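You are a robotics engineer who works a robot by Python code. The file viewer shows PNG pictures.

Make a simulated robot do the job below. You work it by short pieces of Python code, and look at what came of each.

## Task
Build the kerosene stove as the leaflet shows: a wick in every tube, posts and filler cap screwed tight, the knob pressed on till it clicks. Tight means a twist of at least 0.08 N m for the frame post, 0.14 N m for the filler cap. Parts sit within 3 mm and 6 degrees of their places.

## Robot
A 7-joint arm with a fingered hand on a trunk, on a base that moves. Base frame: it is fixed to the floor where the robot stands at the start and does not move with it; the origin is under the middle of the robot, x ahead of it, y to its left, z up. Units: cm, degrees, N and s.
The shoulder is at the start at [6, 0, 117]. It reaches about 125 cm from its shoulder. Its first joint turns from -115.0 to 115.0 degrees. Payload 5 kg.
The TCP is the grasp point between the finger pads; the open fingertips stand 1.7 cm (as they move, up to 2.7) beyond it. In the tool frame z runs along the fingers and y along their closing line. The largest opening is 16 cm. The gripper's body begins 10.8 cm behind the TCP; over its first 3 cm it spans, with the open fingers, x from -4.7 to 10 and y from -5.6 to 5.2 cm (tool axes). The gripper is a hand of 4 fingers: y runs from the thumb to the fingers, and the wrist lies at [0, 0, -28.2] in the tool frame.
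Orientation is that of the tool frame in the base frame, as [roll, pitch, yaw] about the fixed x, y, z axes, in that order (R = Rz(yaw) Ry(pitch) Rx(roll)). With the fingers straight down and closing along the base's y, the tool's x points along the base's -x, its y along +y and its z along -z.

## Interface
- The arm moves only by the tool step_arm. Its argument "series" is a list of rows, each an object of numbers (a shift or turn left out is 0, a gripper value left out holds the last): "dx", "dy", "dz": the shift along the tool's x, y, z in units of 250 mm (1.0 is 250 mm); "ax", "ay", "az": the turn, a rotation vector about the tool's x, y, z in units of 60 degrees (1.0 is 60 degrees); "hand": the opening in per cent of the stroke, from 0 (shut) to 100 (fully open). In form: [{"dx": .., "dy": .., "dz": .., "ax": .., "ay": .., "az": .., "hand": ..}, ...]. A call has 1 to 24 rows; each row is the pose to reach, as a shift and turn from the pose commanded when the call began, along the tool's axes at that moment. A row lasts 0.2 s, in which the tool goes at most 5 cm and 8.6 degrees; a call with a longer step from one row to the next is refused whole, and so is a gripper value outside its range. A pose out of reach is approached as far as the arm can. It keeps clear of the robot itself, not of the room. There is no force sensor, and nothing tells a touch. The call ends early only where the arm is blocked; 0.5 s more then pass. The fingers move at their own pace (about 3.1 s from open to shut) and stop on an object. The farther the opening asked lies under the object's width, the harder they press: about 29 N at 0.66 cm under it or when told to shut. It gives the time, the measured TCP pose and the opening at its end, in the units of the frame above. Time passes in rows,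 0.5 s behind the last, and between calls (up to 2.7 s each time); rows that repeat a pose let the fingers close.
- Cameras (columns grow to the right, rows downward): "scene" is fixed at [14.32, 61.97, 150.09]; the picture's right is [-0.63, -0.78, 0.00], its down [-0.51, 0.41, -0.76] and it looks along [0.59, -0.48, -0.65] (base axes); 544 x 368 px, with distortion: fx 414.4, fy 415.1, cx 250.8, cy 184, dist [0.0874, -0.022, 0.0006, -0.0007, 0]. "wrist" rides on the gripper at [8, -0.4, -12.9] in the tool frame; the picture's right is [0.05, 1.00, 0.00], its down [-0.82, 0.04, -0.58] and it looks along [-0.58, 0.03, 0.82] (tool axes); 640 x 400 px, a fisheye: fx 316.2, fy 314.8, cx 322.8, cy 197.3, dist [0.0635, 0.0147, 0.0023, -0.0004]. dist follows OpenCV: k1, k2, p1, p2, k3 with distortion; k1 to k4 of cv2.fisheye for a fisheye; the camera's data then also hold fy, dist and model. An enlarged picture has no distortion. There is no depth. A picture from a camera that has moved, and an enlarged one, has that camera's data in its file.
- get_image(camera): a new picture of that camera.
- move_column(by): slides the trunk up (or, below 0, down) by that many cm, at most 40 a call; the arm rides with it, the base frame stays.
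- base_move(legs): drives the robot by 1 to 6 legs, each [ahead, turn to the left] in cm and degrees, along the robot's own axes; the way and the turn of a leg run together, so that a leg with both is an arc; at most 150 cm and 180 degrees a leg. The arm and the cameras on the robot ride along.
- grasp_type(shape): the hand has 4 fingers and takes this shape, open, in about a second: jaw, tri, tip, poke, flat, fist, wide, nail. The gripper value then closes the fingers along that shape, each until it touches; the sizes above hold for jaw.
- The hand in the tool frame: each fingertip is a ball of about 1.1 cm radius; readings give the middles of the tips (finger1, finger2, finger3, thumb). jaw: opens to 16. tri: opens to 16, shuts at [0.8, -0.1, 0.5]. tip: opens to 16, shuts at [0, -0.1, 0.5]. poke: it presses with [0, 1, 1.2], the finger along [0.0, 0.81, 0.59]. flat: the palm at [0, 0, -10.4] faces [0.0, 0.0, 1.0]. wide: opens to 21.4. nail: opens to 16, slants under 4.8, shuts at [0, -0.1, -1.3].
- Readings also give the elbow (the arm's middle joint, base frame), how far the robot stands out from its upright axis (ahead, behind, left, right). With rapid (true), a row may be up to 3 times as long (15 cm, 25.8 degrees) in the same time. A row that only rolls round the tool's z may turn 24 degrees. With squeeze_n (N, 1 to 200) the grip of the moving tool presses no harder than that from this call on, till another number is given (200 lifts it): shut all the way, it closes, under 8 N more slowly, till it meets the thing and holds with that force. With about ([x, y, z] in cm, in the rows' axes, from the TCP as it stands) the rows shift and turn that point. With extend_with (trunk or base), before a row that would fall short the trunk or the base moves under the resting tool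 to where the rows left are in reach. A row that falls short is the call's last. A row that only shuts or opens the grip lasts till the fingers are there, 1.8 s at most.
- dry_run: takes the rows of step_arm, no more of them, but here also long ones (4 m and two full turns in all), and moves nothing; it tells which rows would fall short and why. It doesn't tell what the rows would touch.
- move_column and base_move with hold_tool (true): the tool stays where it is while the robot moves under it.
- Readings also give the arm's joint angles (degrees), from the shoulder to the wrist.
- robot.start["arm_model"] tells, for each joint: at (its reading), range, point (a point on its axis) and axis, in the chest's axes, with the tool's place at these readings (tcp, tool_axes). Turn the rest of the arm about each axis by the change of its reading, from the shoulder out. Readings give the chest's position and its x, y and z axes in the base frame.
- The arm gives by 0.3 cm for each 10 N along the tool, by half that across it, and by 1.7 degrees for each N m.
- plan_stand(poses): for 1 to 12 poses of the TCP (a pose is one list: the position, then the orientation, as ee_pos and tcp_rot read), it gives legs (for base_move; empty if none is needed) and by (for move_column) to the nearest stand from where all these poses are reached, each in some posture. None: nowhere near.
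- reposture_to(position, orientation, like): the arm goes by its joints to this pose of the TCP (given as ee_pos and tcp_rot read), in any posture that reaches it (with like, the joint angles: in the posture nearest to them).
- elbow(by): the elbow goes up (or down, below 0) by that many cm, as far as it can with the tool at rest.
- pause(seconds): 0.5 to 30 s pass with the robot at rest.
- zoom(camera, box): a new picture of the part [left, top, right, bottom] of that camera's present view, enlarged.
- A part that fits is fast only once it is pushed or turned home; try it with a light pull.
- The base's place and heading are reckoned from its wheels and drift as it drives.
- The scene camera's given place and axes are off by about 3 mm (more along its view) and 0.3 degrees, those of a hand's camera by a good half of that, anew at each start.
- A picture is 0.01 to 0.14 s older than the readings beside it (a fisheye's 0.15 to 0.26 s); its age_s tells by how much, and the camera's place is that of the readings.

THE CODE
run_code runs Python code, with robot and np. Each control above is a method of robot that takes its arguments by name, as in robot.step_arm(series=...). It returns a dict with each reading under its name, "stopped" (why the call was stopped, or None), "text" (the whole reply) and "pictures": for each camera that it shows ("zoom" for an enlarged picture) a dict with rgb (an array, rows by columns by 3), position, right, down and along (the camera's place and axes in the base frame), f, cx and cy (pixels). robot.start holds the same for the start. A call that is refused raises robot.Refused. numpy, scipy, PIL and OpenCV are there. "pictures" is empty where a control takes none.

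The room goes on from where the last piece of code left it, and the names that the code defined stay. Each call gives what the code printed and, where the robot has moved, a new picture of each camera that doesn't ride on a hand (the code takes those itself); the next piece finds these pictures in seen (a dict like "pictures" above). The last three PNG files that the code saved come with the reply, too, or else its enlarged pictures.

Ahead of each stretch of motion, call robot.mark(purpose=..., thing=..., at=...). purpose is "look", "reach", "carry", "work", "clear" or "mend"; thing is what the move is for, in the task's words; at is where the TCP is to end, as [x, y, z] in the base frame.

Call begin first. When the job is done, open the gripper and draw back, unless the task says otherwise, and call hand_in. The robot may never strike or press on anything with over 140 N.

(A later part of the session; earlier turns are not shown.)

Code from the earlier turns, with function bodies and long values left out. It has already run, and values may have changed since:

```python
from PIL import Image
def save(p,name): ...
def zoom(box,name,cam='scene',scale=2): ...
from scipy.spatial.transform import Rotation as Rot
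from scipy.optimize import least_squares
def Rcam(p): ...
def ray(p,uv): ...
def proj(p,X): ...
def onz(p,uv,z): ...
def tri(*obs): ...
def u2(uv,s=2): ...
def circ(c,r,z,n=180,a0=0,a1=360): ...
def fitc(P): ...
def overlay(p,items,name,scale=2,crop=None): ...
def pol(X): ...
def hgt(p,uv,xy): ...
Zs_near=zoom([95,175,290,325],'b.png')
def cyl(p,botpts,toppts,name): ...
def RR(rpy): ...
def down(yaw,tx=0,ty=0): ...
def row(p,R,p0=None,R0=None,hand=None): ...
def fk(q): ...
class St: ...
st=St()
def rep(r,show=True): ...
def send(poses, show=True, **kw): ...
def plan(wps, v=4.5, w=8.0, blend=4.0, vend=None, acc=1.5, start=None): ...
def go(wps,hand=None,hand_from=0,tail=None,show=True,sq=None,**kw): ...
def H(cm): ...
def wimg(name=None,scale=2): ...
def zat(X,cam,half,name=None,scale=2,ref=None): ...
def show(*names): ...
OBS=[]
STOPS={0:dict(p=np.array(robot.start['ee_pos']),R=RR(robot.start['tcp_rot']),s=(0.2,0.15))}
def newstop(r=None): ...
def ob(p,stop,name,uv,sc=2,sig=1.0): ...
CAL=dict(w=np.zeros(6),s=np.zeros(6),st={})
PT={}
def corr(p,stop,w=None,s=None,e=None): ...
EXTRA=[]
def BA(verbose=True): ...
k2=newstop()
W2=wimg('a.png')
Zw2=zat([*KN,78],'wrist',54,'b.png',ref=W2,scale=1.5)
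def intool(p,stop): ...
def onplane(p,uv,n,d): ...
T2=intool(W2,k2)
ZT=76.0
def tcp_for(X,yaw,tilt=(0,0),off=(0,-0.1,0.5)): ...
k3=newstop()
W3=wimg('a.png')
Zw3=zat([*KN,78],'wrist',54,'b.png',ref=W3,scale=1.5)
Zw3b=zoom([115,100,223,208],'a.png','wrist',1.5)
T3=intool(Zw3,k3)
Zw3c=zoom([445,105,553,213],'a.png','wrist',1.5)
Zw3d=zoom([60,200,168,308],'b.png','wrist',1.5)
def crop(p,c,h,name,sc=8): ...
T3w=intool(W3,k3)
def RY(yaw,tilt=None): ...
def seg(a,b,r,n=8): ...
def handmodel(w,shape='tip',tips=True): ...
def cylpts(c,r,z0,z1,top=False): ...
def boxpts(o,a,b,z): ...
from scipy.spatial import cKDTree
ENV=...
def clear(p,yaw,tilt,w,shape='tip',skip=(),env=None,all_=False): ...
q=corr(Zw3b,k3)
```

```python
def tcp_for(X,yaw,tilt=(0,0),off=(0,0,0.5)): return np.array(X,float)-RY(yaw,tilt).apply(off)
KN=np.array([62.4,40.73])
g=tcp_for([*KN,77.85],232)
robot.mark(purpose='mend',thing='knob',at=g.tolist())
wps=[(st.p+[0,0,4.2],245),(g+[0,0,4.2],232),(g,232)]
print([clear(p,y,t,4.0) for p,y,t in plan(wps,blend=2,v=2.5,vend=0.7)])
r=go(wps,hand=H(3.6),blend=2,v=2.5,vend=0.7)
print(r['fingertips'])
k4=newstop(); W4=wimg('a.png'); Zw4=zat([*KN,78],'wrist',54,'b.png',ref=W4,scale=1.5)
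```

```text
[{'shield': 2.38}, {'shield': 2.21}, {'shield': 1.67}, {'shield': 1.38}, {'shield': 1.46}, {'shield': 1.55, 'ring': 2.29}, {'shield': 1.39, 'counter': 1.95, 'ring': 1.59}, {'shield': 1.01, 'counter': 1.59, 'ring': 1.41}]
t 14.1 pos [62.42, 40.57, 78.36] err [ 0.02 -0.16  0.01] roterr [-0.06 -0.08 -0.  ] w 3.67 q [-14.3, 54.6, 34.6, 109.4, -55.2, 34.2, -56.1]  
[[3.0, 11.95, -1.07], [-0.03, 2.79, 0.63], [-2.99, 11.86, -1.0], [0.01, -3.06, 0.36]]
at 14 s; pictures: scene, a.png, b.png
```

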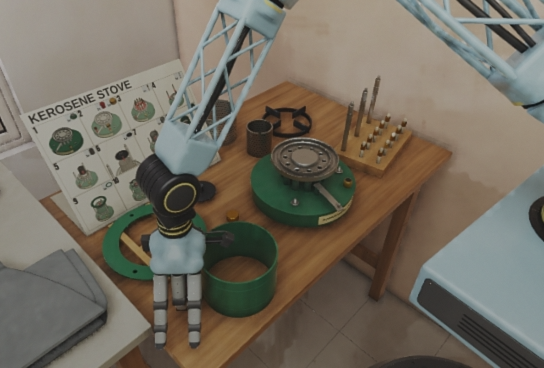

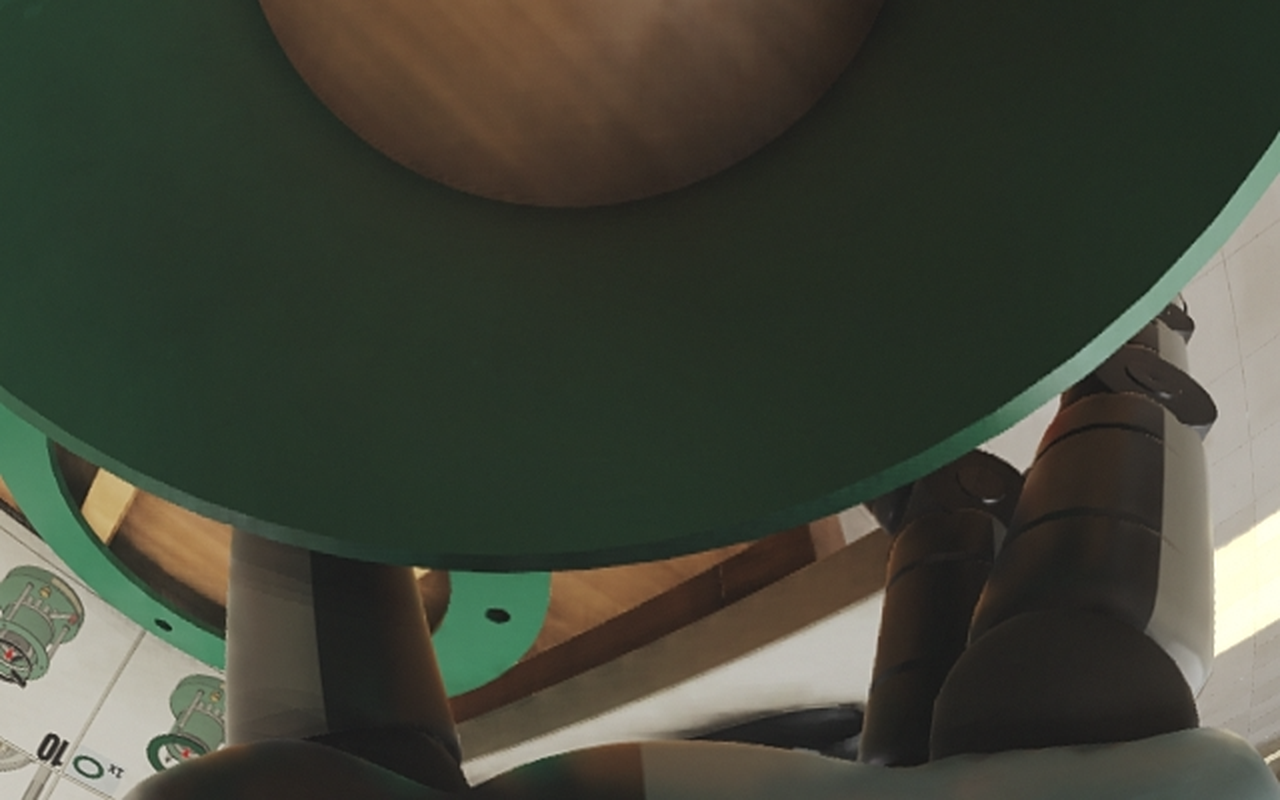

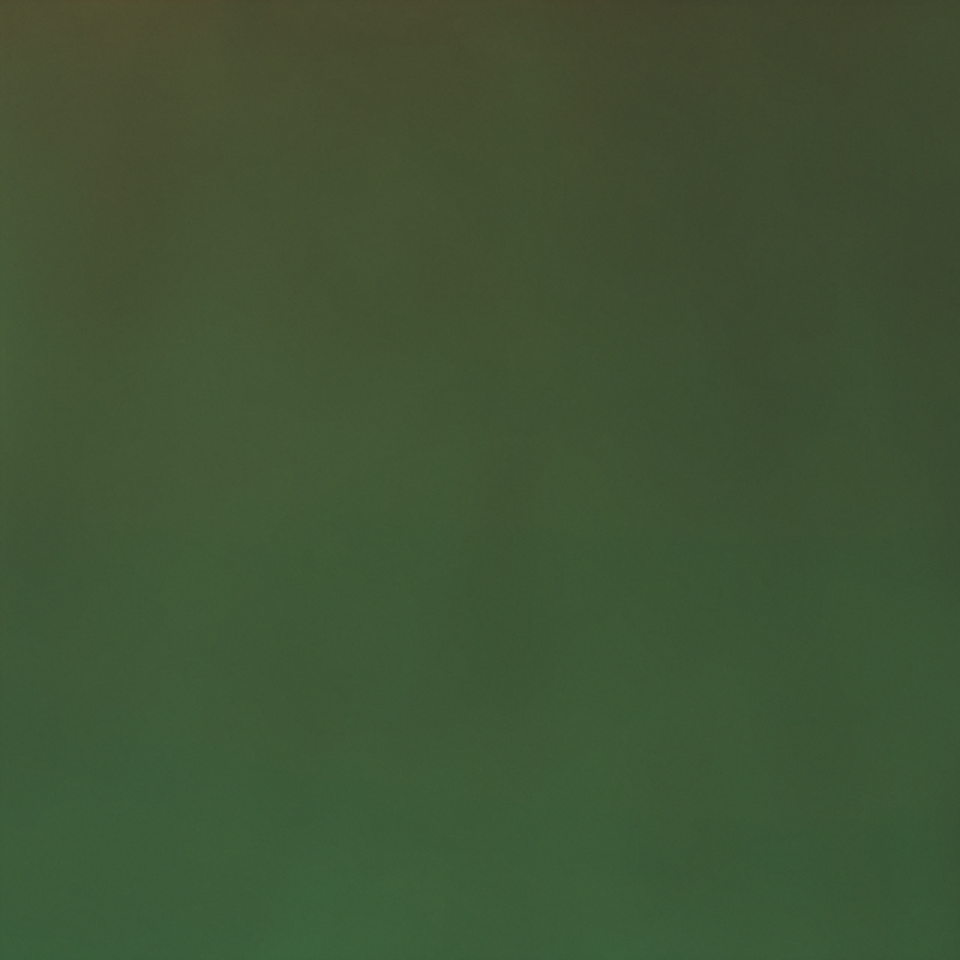

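```python
Zs4=zat([*KN,78],'scene',45,'a.png')
Zw4b=zoom([195,250,303,358],'b.png','wrist',1.5)
Zw4c=zoom([25,255,133,363],'c.png','wrist',1.5)
print(proj(corr(Zs4,'s'),[*KN,78.5])*2)
```

```text
[[567.05 335.08]]
at 14 s; pictures: a.png, b.png, c.png
```

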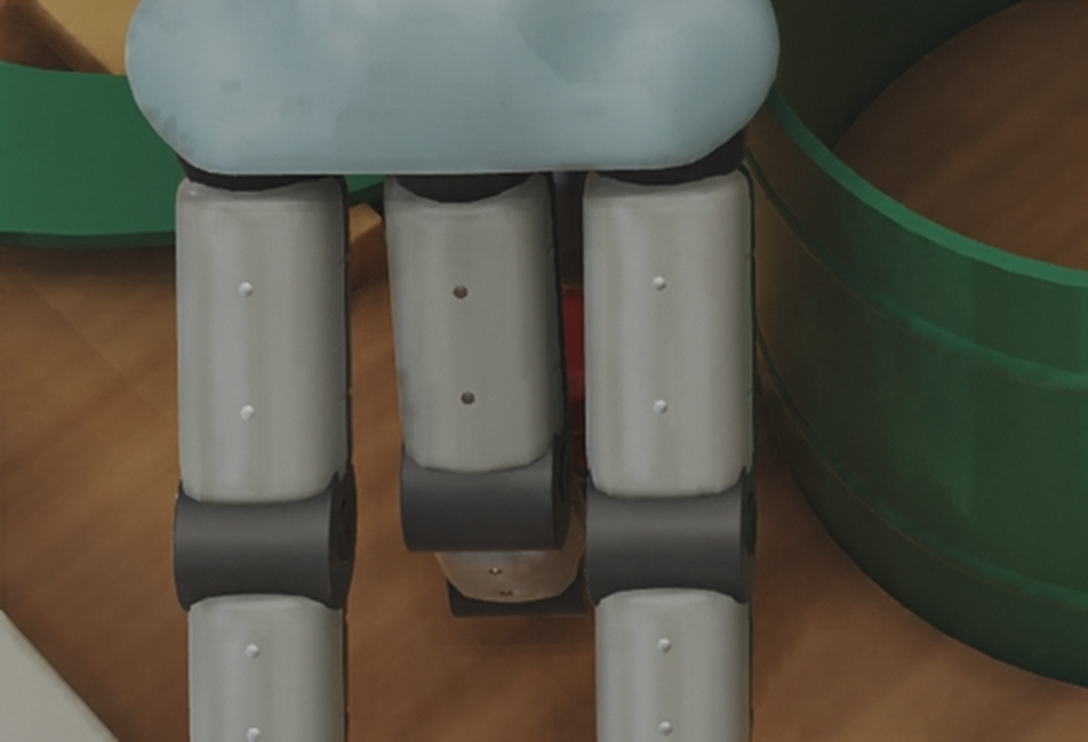

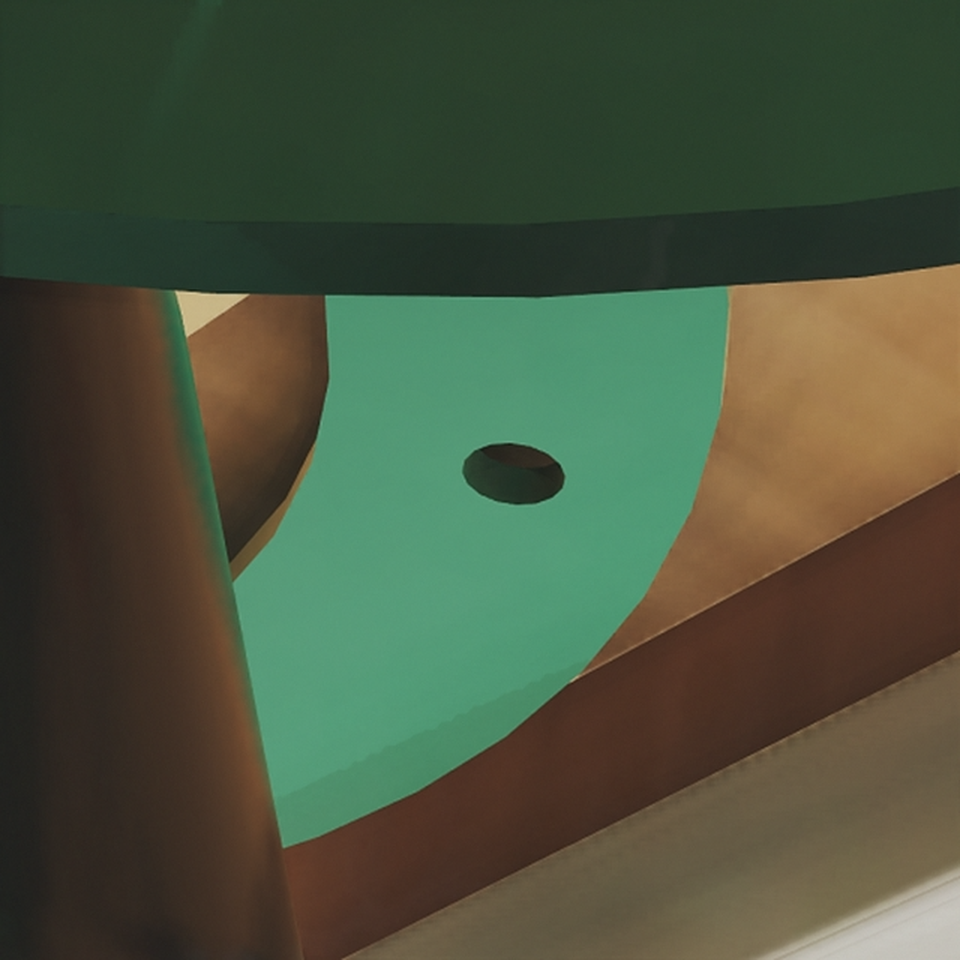

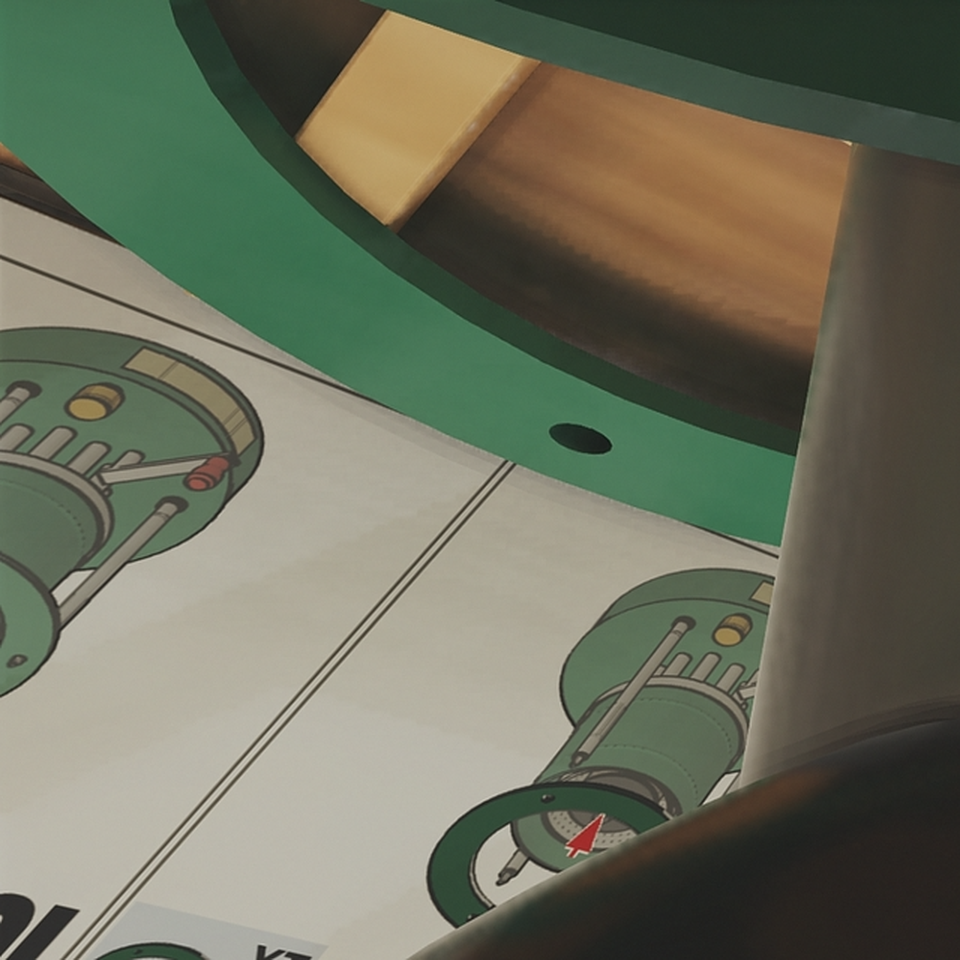

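```python
ob(Zw4b,k4,'rgB',(514,474),1.5);ob(Zw4c,k4,'rgA',(580,439),1.5)
EXTRA.append(lambda P:(P['rgA'][2]-P['rgB'][2])/0.02)
BA(); print(PT['tc'],PT['rgB'],PT['rgA'],PT['knob'],PT['pin'])
q=corr(Zw3b,k3); kk=fitc(onz(q,u2([(358,652),(420,695),(490,711),(555,690),(580,625),(555,560),(505,522)],1.5),PT['knob'][2]));print(kk)
e=CAL['st'][k4]; pt=STOPS[k4]['p']+e[:3]
print('knob in tool',STOPS[k4]['R'].inv().apply(np.r_[kk[0],PT['knob'][2]]-pt))
q2=corr(Zw2,k2); print('knob top at first place',fitc(onz(q2,u2([(400,555),(430,625),(500,652),(570,622),(598,555),(570,487),(500,460),(430,487)],1.5),PT['knob'][2])))
print('first try, knob in tool',STOPS[k3]['R'].inv().apply(PT['knob']-STOPS[k3]['p']-CAL['st'][k3][:3]))
```

```text
cost 14.750552144398148 n 92 
w [ 0.11 -0.08 -0.01  0.04  0.21 -0.06] [0.12 0.11 0.14 0.09 0.13 0.12] 
s [-0.19  0.56 -0.05  0.12 -0.11 -0.06] [0.19 0.18 0.21 0.09 0.13 0.11]
0 [-0.04  0.09 -0.19  0.04  0.04 -0.01]
1 [ 0.01  0.    0.   -0.    0.03  0.02]
2 [-0.03 -0.01 -0.   -0.01 -0.01  0.02]
3 [ 0.01  0.01  0.01  0.   -0.    0.  ]
4 [ 0.02 -0.03  0.01  0.    0.   -0.02]
big []
[45.76 48.09 76.38] [73.29 46.71 77.74] [89.25 39.54 77.74] [55.4  44.74 78.5 ] [55.32  3.49 84.97]
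(array([62.48, 40.74]), np.float64(0.8340204287039988), np.float64(0.01075151259258421))
knob in tool [-0.18  0.09 -0.13]
knob top at first place (array([55.41, 44.74]), np.float64(0.7827683847881197), np.float64(0.00879479259905582))
first try, knob in tool [ 0.09 -0.13 -0.18]
at 14 s; pictures: none, as the robot has not moved
```

```python
g=st.p+st.R.apply([-0.14,0.05,0])
r=send([(g,232,(0,0),st.hand),(g,232,(0,0),0)],squeeze_n=4)
print(r['fingertips'])
zat([*KN,78],'scene',45,'a.png');
```

```text
t 15.6 pos [62.39, 40.83, 78.27] err [-0.06 -0.04 -0.08] roterr [-0.12 -0.16 -0.  ] w 2.01 q [-14.4, 54.7, 34.5, 109.3, -55.2, 34.3, -56.1]  
[[3.03, 12.0, -1.07], [0.0, 2.03, 0.62], [-2.99, 12.03, -1.13], [0.02, -2.21, 0.39]]
at 16 s; pictures: scene, a.png
```

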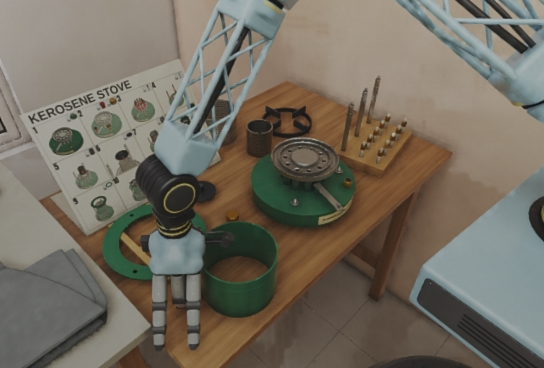

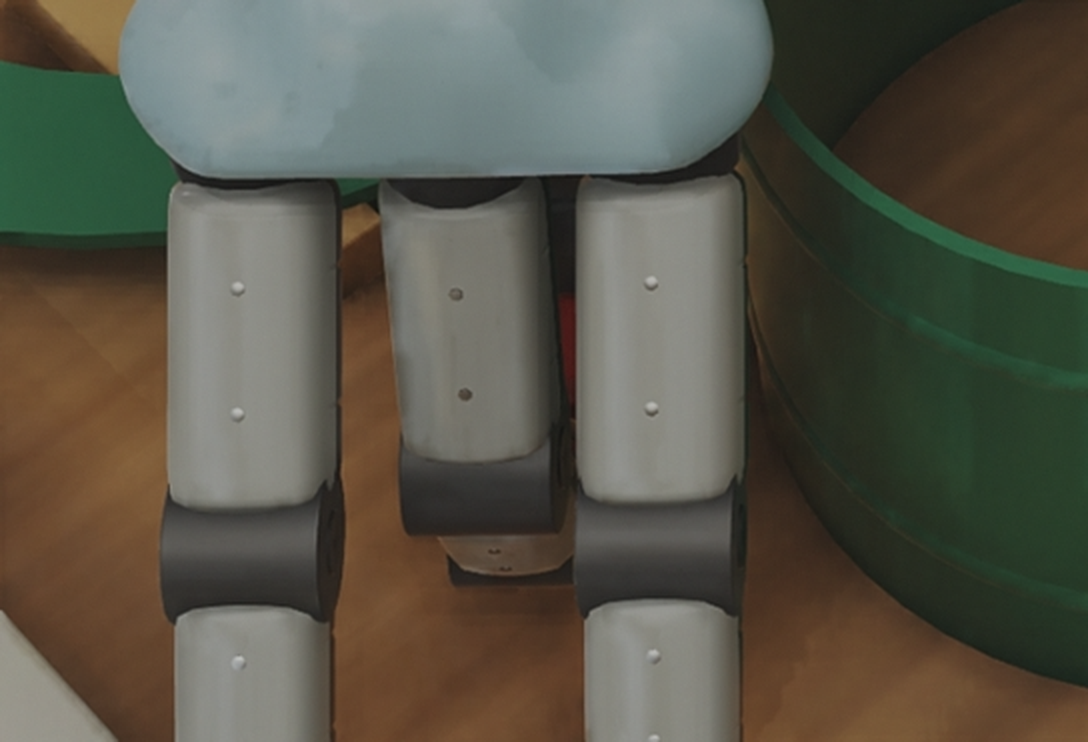

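```python
PIN=PT['pin'].copy()
robot.mark(purpose='carry',thing='knob',at=[PIN[0],PIN[1],86.5])
wps=[(st.p+[0,0,13.5],232),([PIN[0],PIN[1]+3,92],168),([PIN[0],PIN[1],88.4],165)]
print([clear(p,y,t,2.0) for p,y,t in plan(wps,blend=[3,3],vend=0.8)])
r=go(wps,blend=[3,3],vend=0.8)
print(r['fingertips'])
k5=newstop(); W5=wimg('a.png'); Zw5=zat([*PIN[:2],86.5],'wrist',54,'b.png',ref=W5,scale=1.5); Zs5=zat([*PIN[:2],86.5],'scene',45,'c.png')
```

```text
[{'shield': 1.58, 'counter': 2.31}, {'shield': 1.59}, {'shield': 1.74}, {}, {}, {}, {}, {}, {}, {}, {}, {}, {}, {}, {}, {}]
t 19.3 pos [55.3, 3.39, 88.44] err [-0.02 -0.1   0.04] roterr [-0.17  0.15  0.2 ] w 1.86 q [15.2, 26.5, 22.4, 141.9, -36.8, 16.7, -34.6]  
[[3.02, 10.64, -0.18], [0.0, 2.03, 0.62], [-3.0, 10.6, -0.05], [0.02, -2.21, 0.39]]
at 19 s; pictures: scene, a.png, b.png, c.png
```

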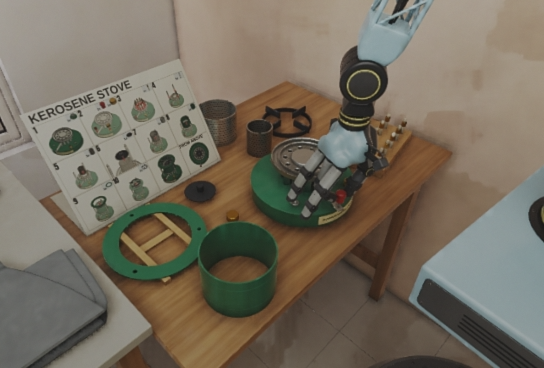

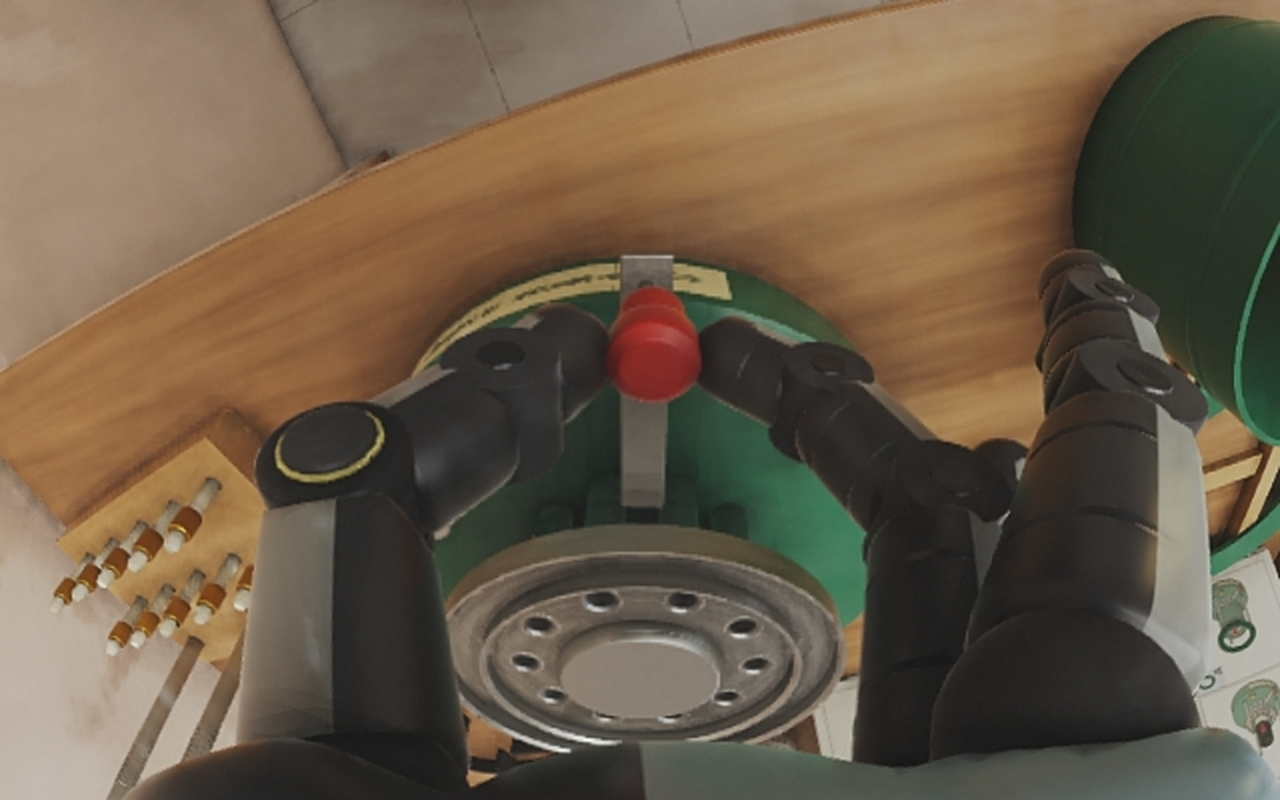

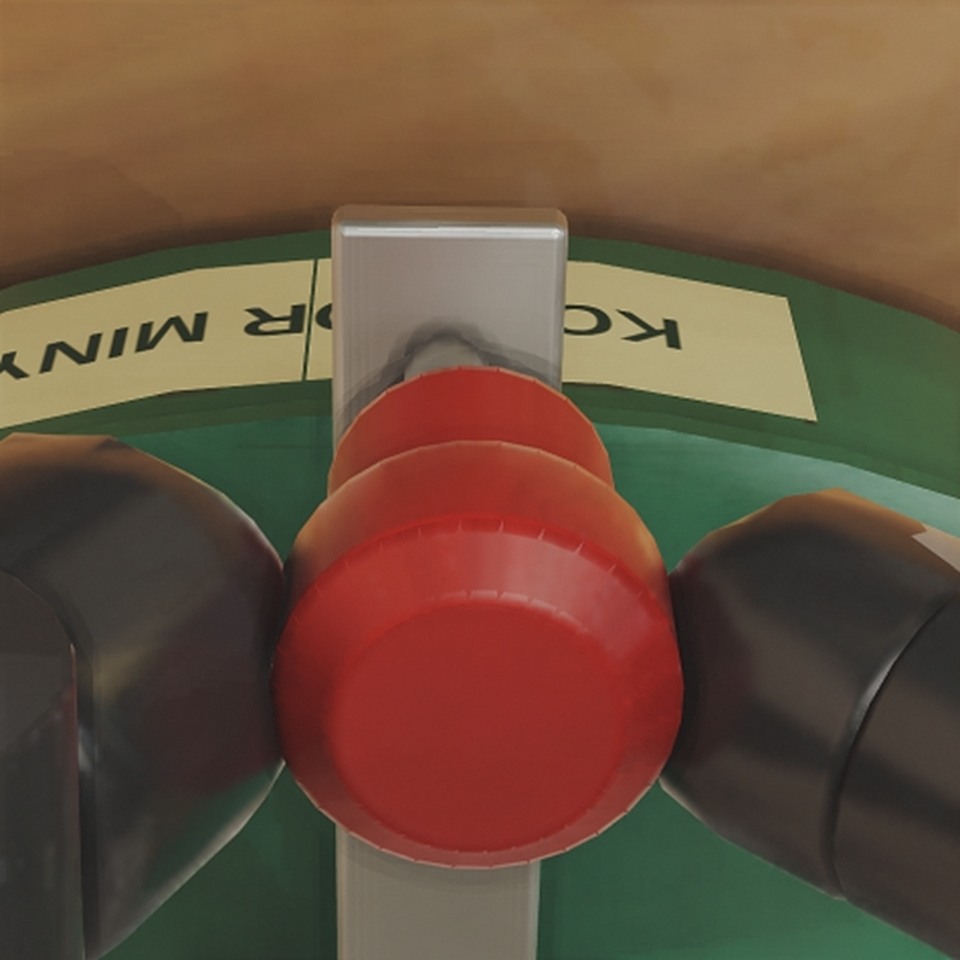

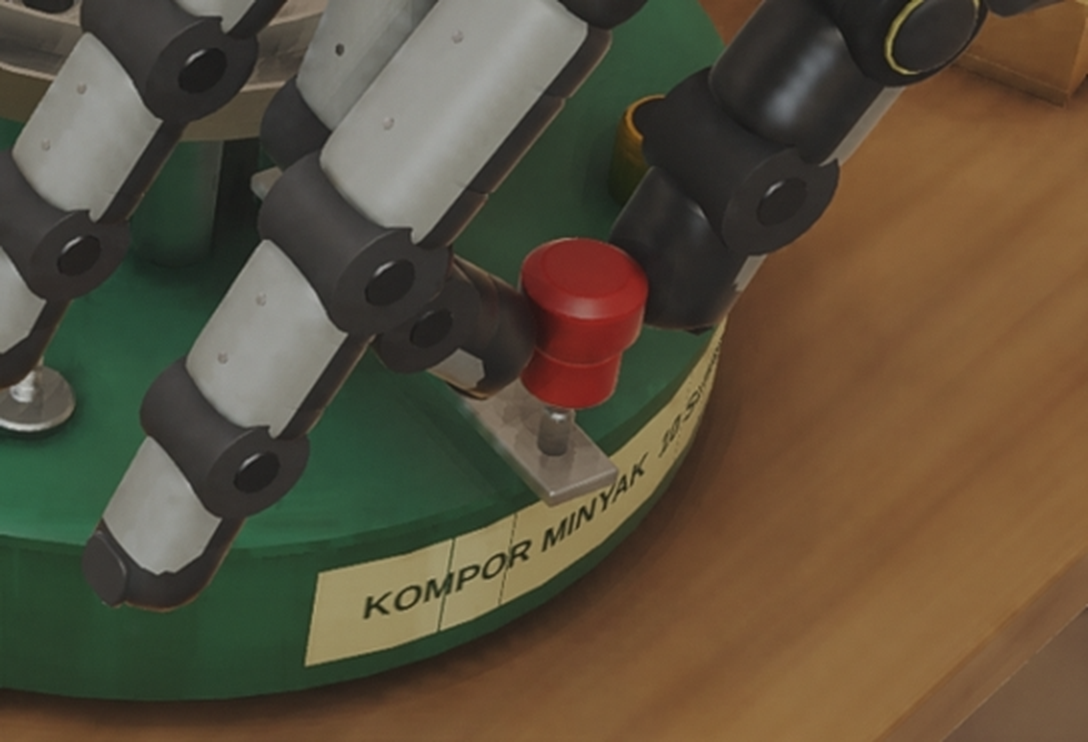

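```python
Zw5p=zoom([255,262,385,392],'a.png','wrist',1.5)
Zw5r=zoom([15,215,135,335],'b.png','wrist',1.5)
q=corr(Zw5p,k5); print({i:(proj(q,PT[f'h{i}'])[0]*1.5).round() for i in range(10)})
```

```text
{0: array([602., 650.]), 1: array([788., 587.]), 2: array([884., 470.]), 3: array([834., 335.]), 4: array([639., 240.]), 5: array([376., 236.]), 6: array([175., 326.]), 7: array([120., 459.]), 8: array([209., 579.]), 9: array([389., 648.])}
at 19 s; pictures: a.png, b.png
```

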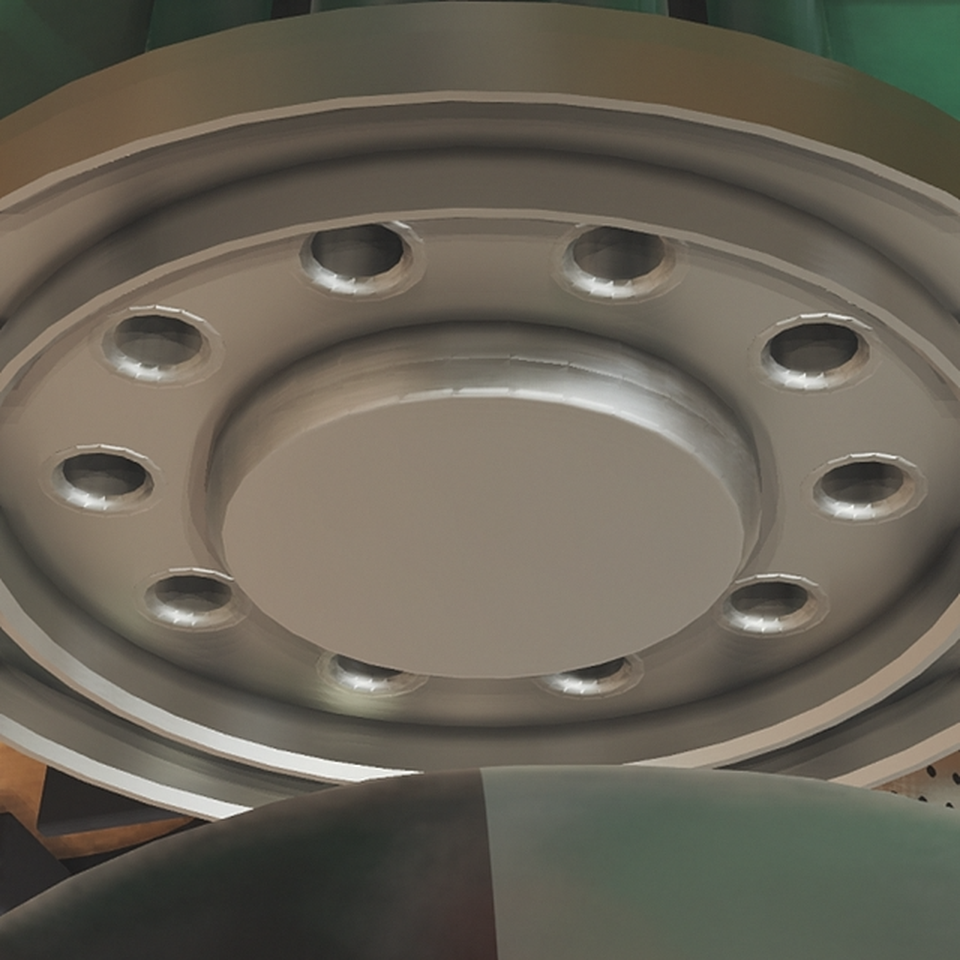

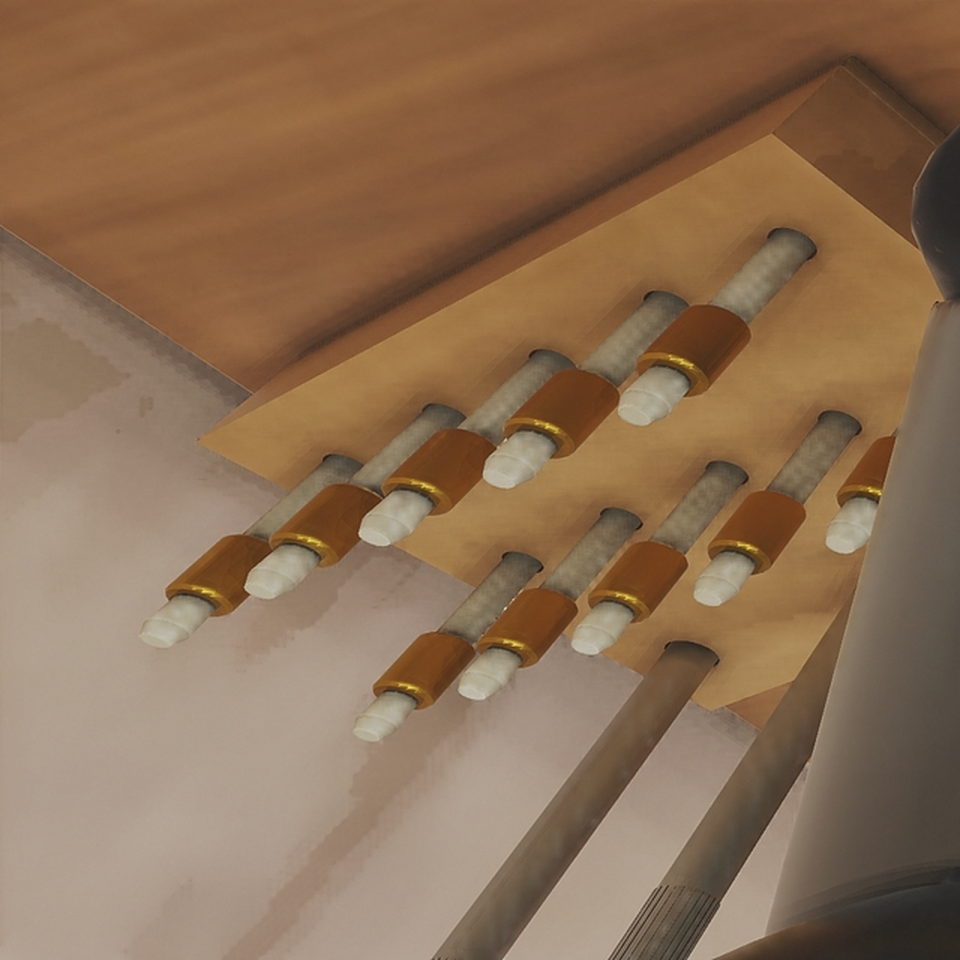

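```python
for i,uv in {1:(771,603),2:(866,487),3:(815,352),4:(620,258),5:(358,255),6:(158,344),7:(102,478),8:(192,599)}.items(): ob(Zw5p,k5,f'h{i}',uv,1.5,1.3)
for n,a in zip([f'w{i}' for i in range(10)],[(634,414),(499,477),(375,535),(260,588),(154,640),(841,543),(708,595),(586,645),(473,691),(367,734)]): ob(Zw5r,k5,n,a,1.5,2.0)
ob(Zw5r,k5,'rk0',(772,134),1.5);ob(Zw5r,k5,'rk1',(198,440),1.5);ob(Zw5r,k5,'rk2',(713,709),1.5);ob(Zw5r,k5,'rk0b',(851,58),1.5,2)
ob(Zw5,k5,'lv0',(564,233),1.5,3);ob(Zw5,k5,'lv1',(336,229),1.5,3)
for k in STOPS:
    if k>0: STOPS[k]['s']=(0.07,0.12)
def newstop(r=None):
    r=st.last if r is None else r
    k=len(STOPS); STOPS[k]=dict(p=np.array(r['ee_pos']),R=RR(r['tcp_rot']),s=(0.07,0.12),cmd=(st.p.copy(),st.R)); return k
EXTRA.append(lambda P:(P['lv0'][2]-P['lv1'][2])/0.03)
BA(); print(PT['pin'],PT['knob'],PT['rk0b'],PT['w0'],PT['h0'],PT['lv0'])
def frame(n):
    n=np.array(n,float);n/=np.linalg.norm(n);a=np.cross([0,1,0],n);a/=np.linalg.norm(a);return a,np.cross(n,a),n
def circ3(B,n,r,h,N=120):
    a,b,n=frame(n);t=np.linspace(0,2*np.pi,N+1);return np.array(B)+n*h+r*(np.outer(np.cos(t),a)+np.outer(np.sin(t),b))
def dpoly(uv,poly):
    A=poly[:-1];D=poly[1:]-A;out=[]
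    for u in uv:
        t=np.clip(((u-A)*D).sum(1)/((D*D).sum(1)+1e-12),0,1);V=u-(A+D*t[:,None]);d=np.linalg.norm(V,axis=1);i=d.argmin()
        out.append(d[i]*np.sign(D[i,0]*V[i,1]-D[i,1]*V[i,0]))
    return np.array(out)
qw,qs=corr(Zw5,k5),corr(Zs5,'s')
data=[(qw,0,u2([(329,485),(345,432),(385,391),(430,371),(470,366),(520,373),(570,402),(603,445),(612,480)],1.5)),
(qw,1,u2([(305,530),(350,480),(410,450),(470,441),(540,450),(600,480),(645,530)],1.5)),
(qw,2,u2([(272,670),(290,605),(340,555),(400,525),(470,515),(540,522),(610,555),(660,610),(683,690),(665,770),(600,837),(480,868),(380,850),(300,780)],1.5)),
(qw,3,u2([(328,720),(360,648),(420,612),(480,603),(560,622),(615,680),(623,735),(590,810),(480,852),(380,822),(340,770)],1.5)),
(qs,0,u2([(523,382),(540,400),(570,408),(598,402),(614,385)])),(qs,1,u2([(535,350),(575,364),(610,358),(638,335)])),
(qs,2,u2([(521,275),(535,303),(580,319),(625,311),(648,283),(630,250),(585,238),(540,250)]))]
def f(x):
    B=x[:3];n=[x[3],x[4],1];cs=[(x[5],0),(x[6],x[7]),(x[6],x[8]),(x[9],x[10])]
    return np.concatenate([dpoly(uv,proj(q,circ3(B,n,*cs[i]))) for q,i,uv in data])
sol=least_squares(f,[*PIN[:2],86,0,0,0.875,1.12,1.45,2.3,0.8,2.65]);x=sol.x;print(x,np.degrees(x[3:5]),np.std(sol.fun))
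pt=STOPS[k5]['p']+CAL['st'][k5][:3];print('bottom in tool',STOPS[k5]['R'].inv().apply(x[:3]-pt),'offset to pin',PT['pin']-x[:3])
overlay(qw,[circ(PT['pin'],0.3,PT['lv0'][2],40),circ(PT['pin'],0.18,PT['pin'][2],40)],'a.png',1.5)
```

```text
cost 28.99982661730724 n 141 
w [ 0.25 -0.09 -0.01  0.05  0.22 -0.02] [0.11 0.1  0.14 0.09 0.11 0.12] 
s [-0.18  0.48 -0.06  0.03 -0.08 -0.07] [0.19 0.17 0.21 0.09 0.12 0.12]
0 [ 0.04  0.16 -0.07  0.02  0.02  0.04]
1 [ 0.08 -0.09  0.03 -0.08 -0.01  0.02]
2 [-0.04 -0.02  0.   -0.01 -0.03  0.01]
3 [-0.    0.    0.01  0.   -0.01  0.01]
4 [ 0.03 -0.04  0.01  0.01 -0.   -0.05]
5 [-0.06  0.1  -0.05  0.11  0.07 -0.  ]
big [('lv1', 5, array([ 2.6, -1.8]))]
[55.24  3.35 85.07] [55.27 44.57 78.62] [ 60.57 -21.5   76.14] [ 63.57 -23.16  83.88] [74.85  0.44 87.47] [54.41  4.29 84.02]
[55.22  3.48 86.02 -0.02  0.01  0.9   1.15  1.56  2.45  0.81  2.79] [-0.97  0.48] 1.4614913227592212
bottom in tool [ 0.01 -0.01  2.38] offset to pin [ 0.02 -0.13 -0.95]
at 19 s; pictures: a.png
```

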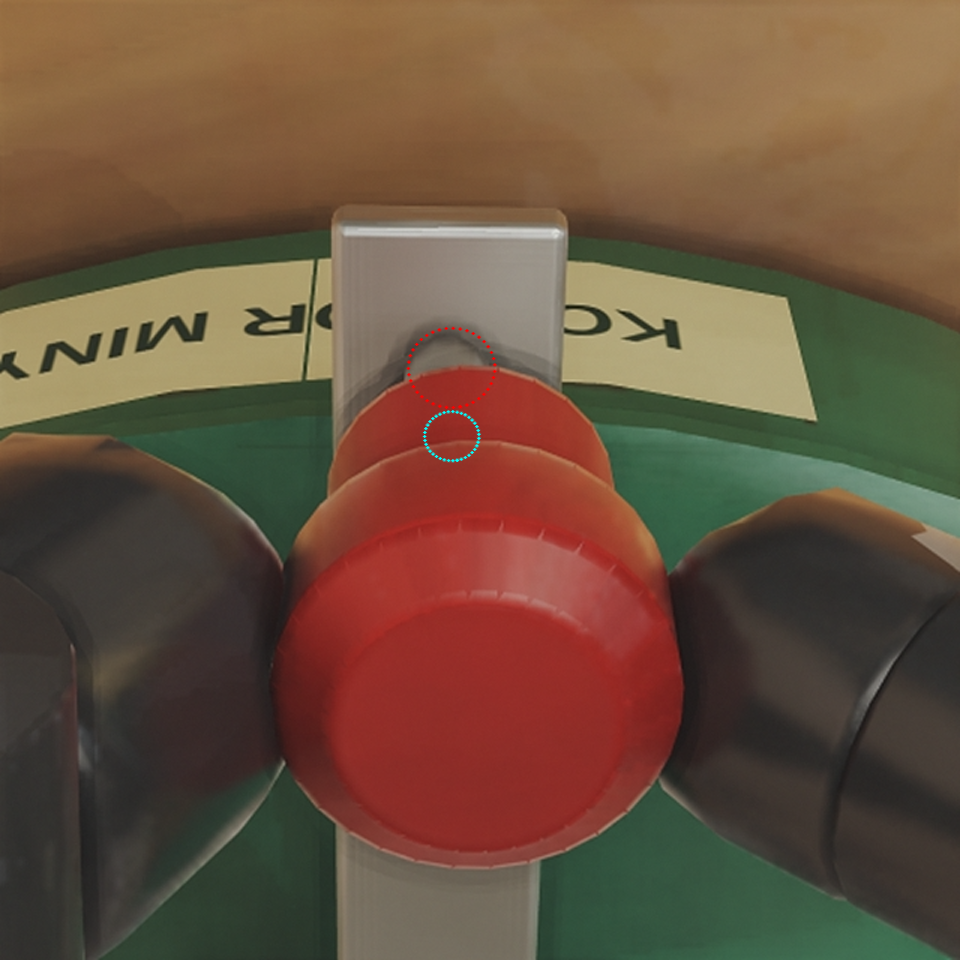

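```python
g=st.p+[0.02,-0.16,0]
r=go([(g+[0,0,-0.5],165),(g+[0,0,-1.9],165)],v=0.45,acc=0.45,blend=0.2)
print(r['fingertips'])
k6=newstop(); Zw6=zat([*PIN[:2],85.5],'wrist',54,'b.png',scale=1.5); Zs6=zat([*PIN[:2],86.5],'scene',45,'c.png')
```

```text
t 20.6 pos [55.44, 3.2, 86.51] err [ 0.1  -0.13  0.01] roterr [-0.19  0.05 -0.3 ] w 1.86 q [11.5, 28.8, 18.0, 141.8, -39.5, 13.8, -31.7]  
[[3.02, 10.64, -0.18], [0.0, 2.03, 0.62], [-3.0, 10.6, -0.05], [0.02, -2.21, 0.39]]
at 21 s; pictures: scene, b.png, c.png
```

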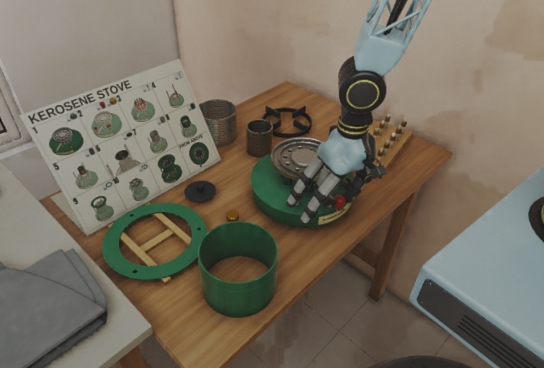

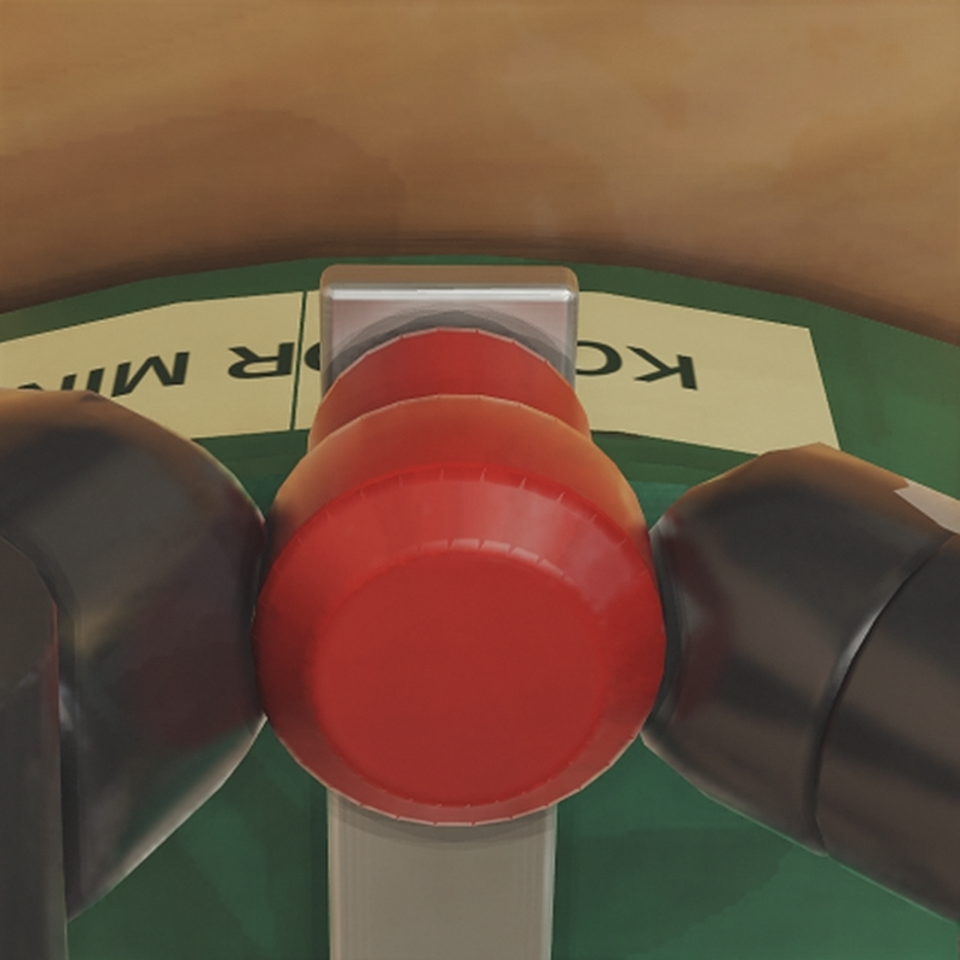

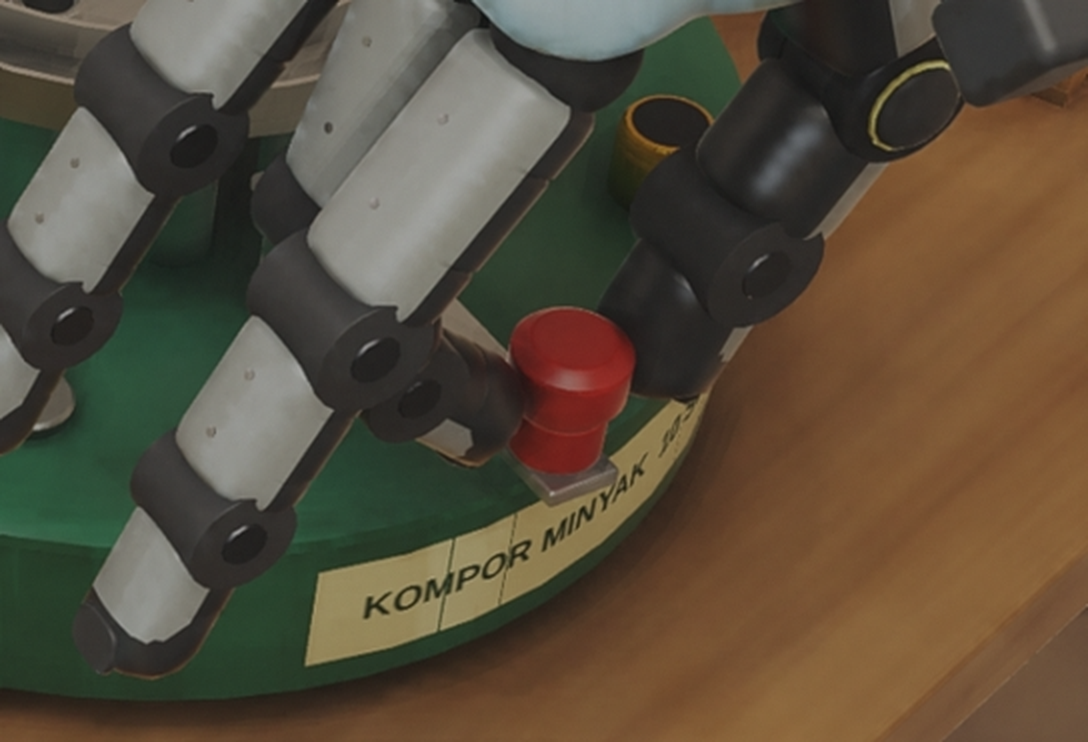

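```python
KNOBM=x.copy()
qs=corr(Zs6,'s')
def knob_z(qs,bot,up):
    data=[(qs,0,u2(bot)),(qs,2,u2(up))]
    def f(y):
        B=[PT['pin'][0],PT['pin'][1],y[0]];x=KNOBM;cs=[(x[5],0),(x[6],x[7]),(x[6],x[8])]
        return np.concatenate([dpoly(uv,proj(q,circ3(B,[0,0,1],*cs[i]))) for q,i,uv in data])
    s=least_squares(f,[84.2]);return s.x,s.fun
print(knob_z(qs,[(511,448),(530,466),(560,473),(588,467),(602,452)],[(510,345),(524,374),(568,390),(612,381),(635,353),(618,320),(572,307),(528,319)]),PT['lv0'][2])
```

```text
(array([84.19]), array([-1.69, -1.22, -1.29, -0.87,  0.3 , -0.67,  1.91,  1.13, -0.73,  0.32,  1.41, -0.96, -3.19])) 84.02270142951477
at 21 s; pictures: none, as the robot has not moved
```

```python
robot.mark(purpose='work',thing='knob',at=(st.p+[0,0,-0.8]).tolist())
p0=st.p.copy()
r=send([(p0+[0,0,-d],165,(0,0),0) for d in (0.02,0.1,0.3,0.55,0.8)],squeeze_n=18)
print(r['fingertips'])
Zw7=zat([*PIN[:2],85.5],'wrist',54,'b.png',scale=1.5); Zs7=zat([*PIN[:2],86.5],'scene',45,'c.png')
```

```text
t 21.8 pos [55.37, 3.16, 86.07] err [ 0.03 -0.17  0.37] roterr [-0.12 -0.07 -0.3 ] w 1.94 q [10.7, 29.3, 17.0, 141.8, -40.1, 13.1, -31.2]  
[[3.01, 9.51, 0.47], [-0.03, 1.89, 0.54], [-2.99, 9.51, 0.35], [0.03, -1.99, 0.28]]
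at 22 s; pictures: scene, b.png, c.png
```

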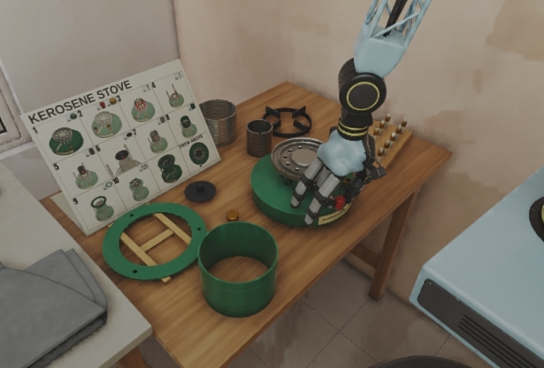

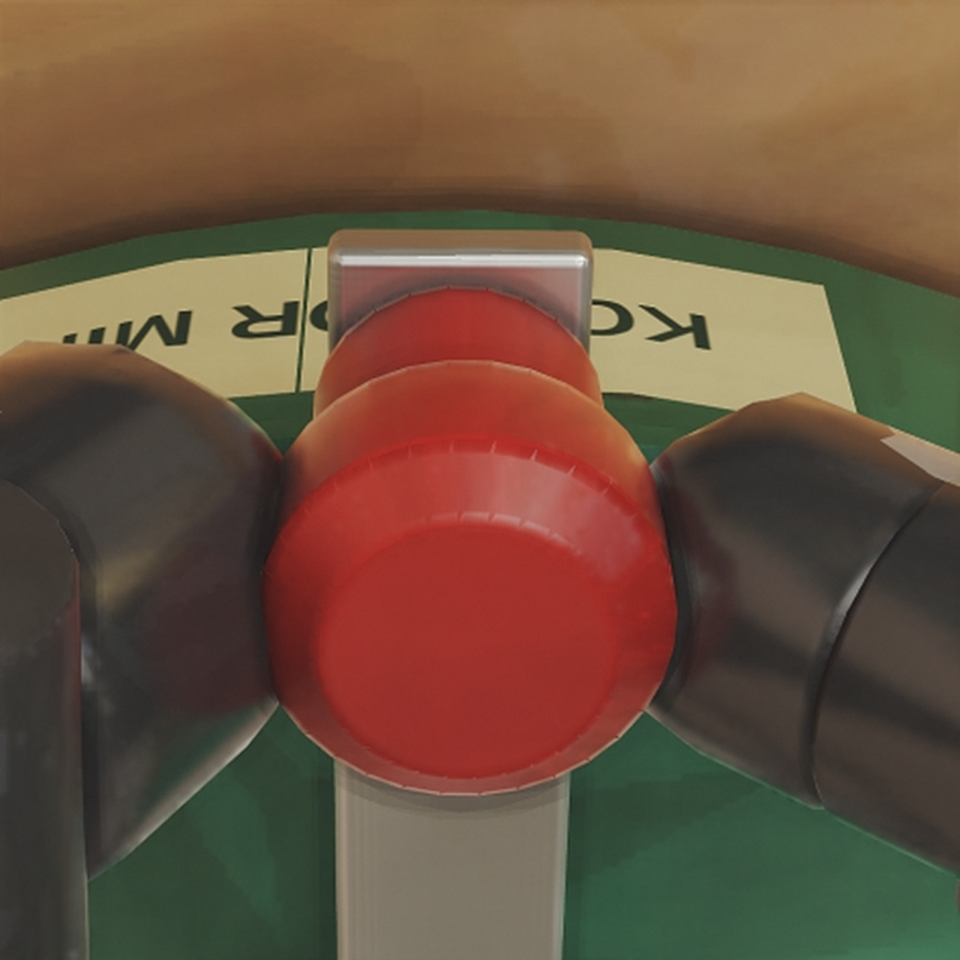

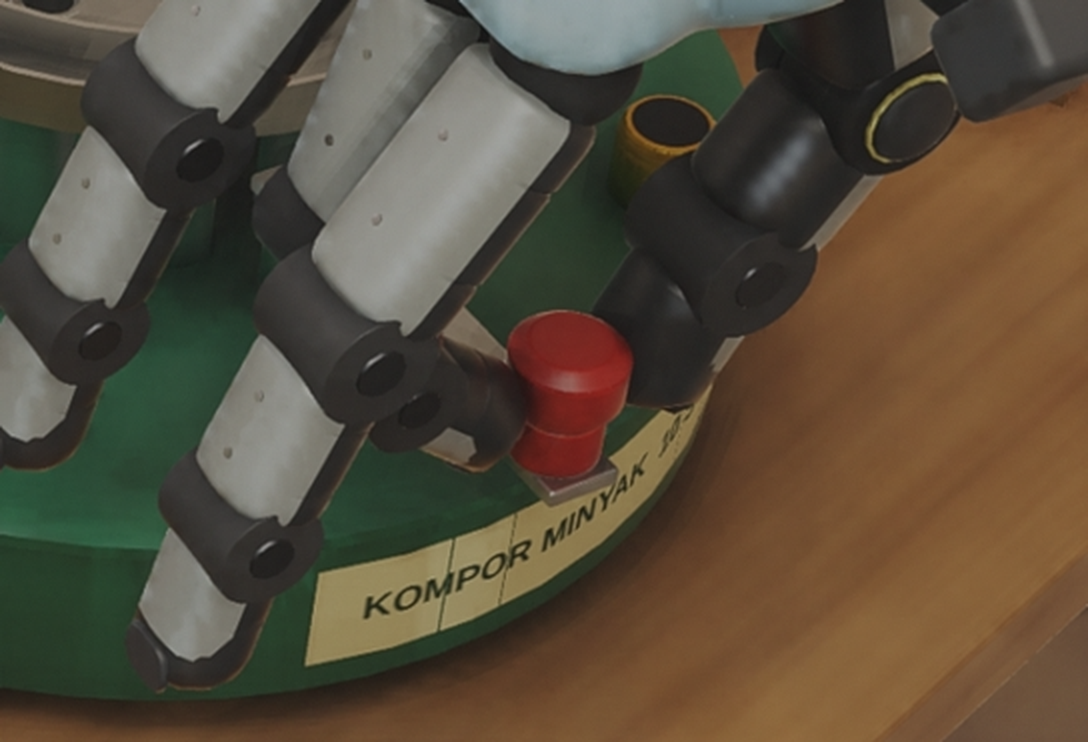

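```python
r=send([(p0+[0,0,d],165,(0,0),0) for d in (-0.4,-0.2,-0.1,0.15,0.4)],squeeze_n=3)
print(r['fingertips'])
Zw7=zat([*PIN[:2],85.5],'wrist',54,'b.png',scale=1.5); Zs7=zat([*PIN[:2],86.5],'scene',45,'c.png')
```

```text
t 23.3 pos [55.46, 3.18, 86.72] err [ 0.12 -0.15 -0.18] roterr [-0.17  0.15 -0.5 ] w 1.79 q [11.8, 28.6, 18.3, 141.8, -39.2, 14.0, -32.0]  
[[3.0, 10.58, -0.15], [-0.02, 1.99, 0.72], [-3.09, 10.6, -0.01], [0.02, -2.12, 0.35]]
at 23 s; pictures: scene, b.png, c.png
```

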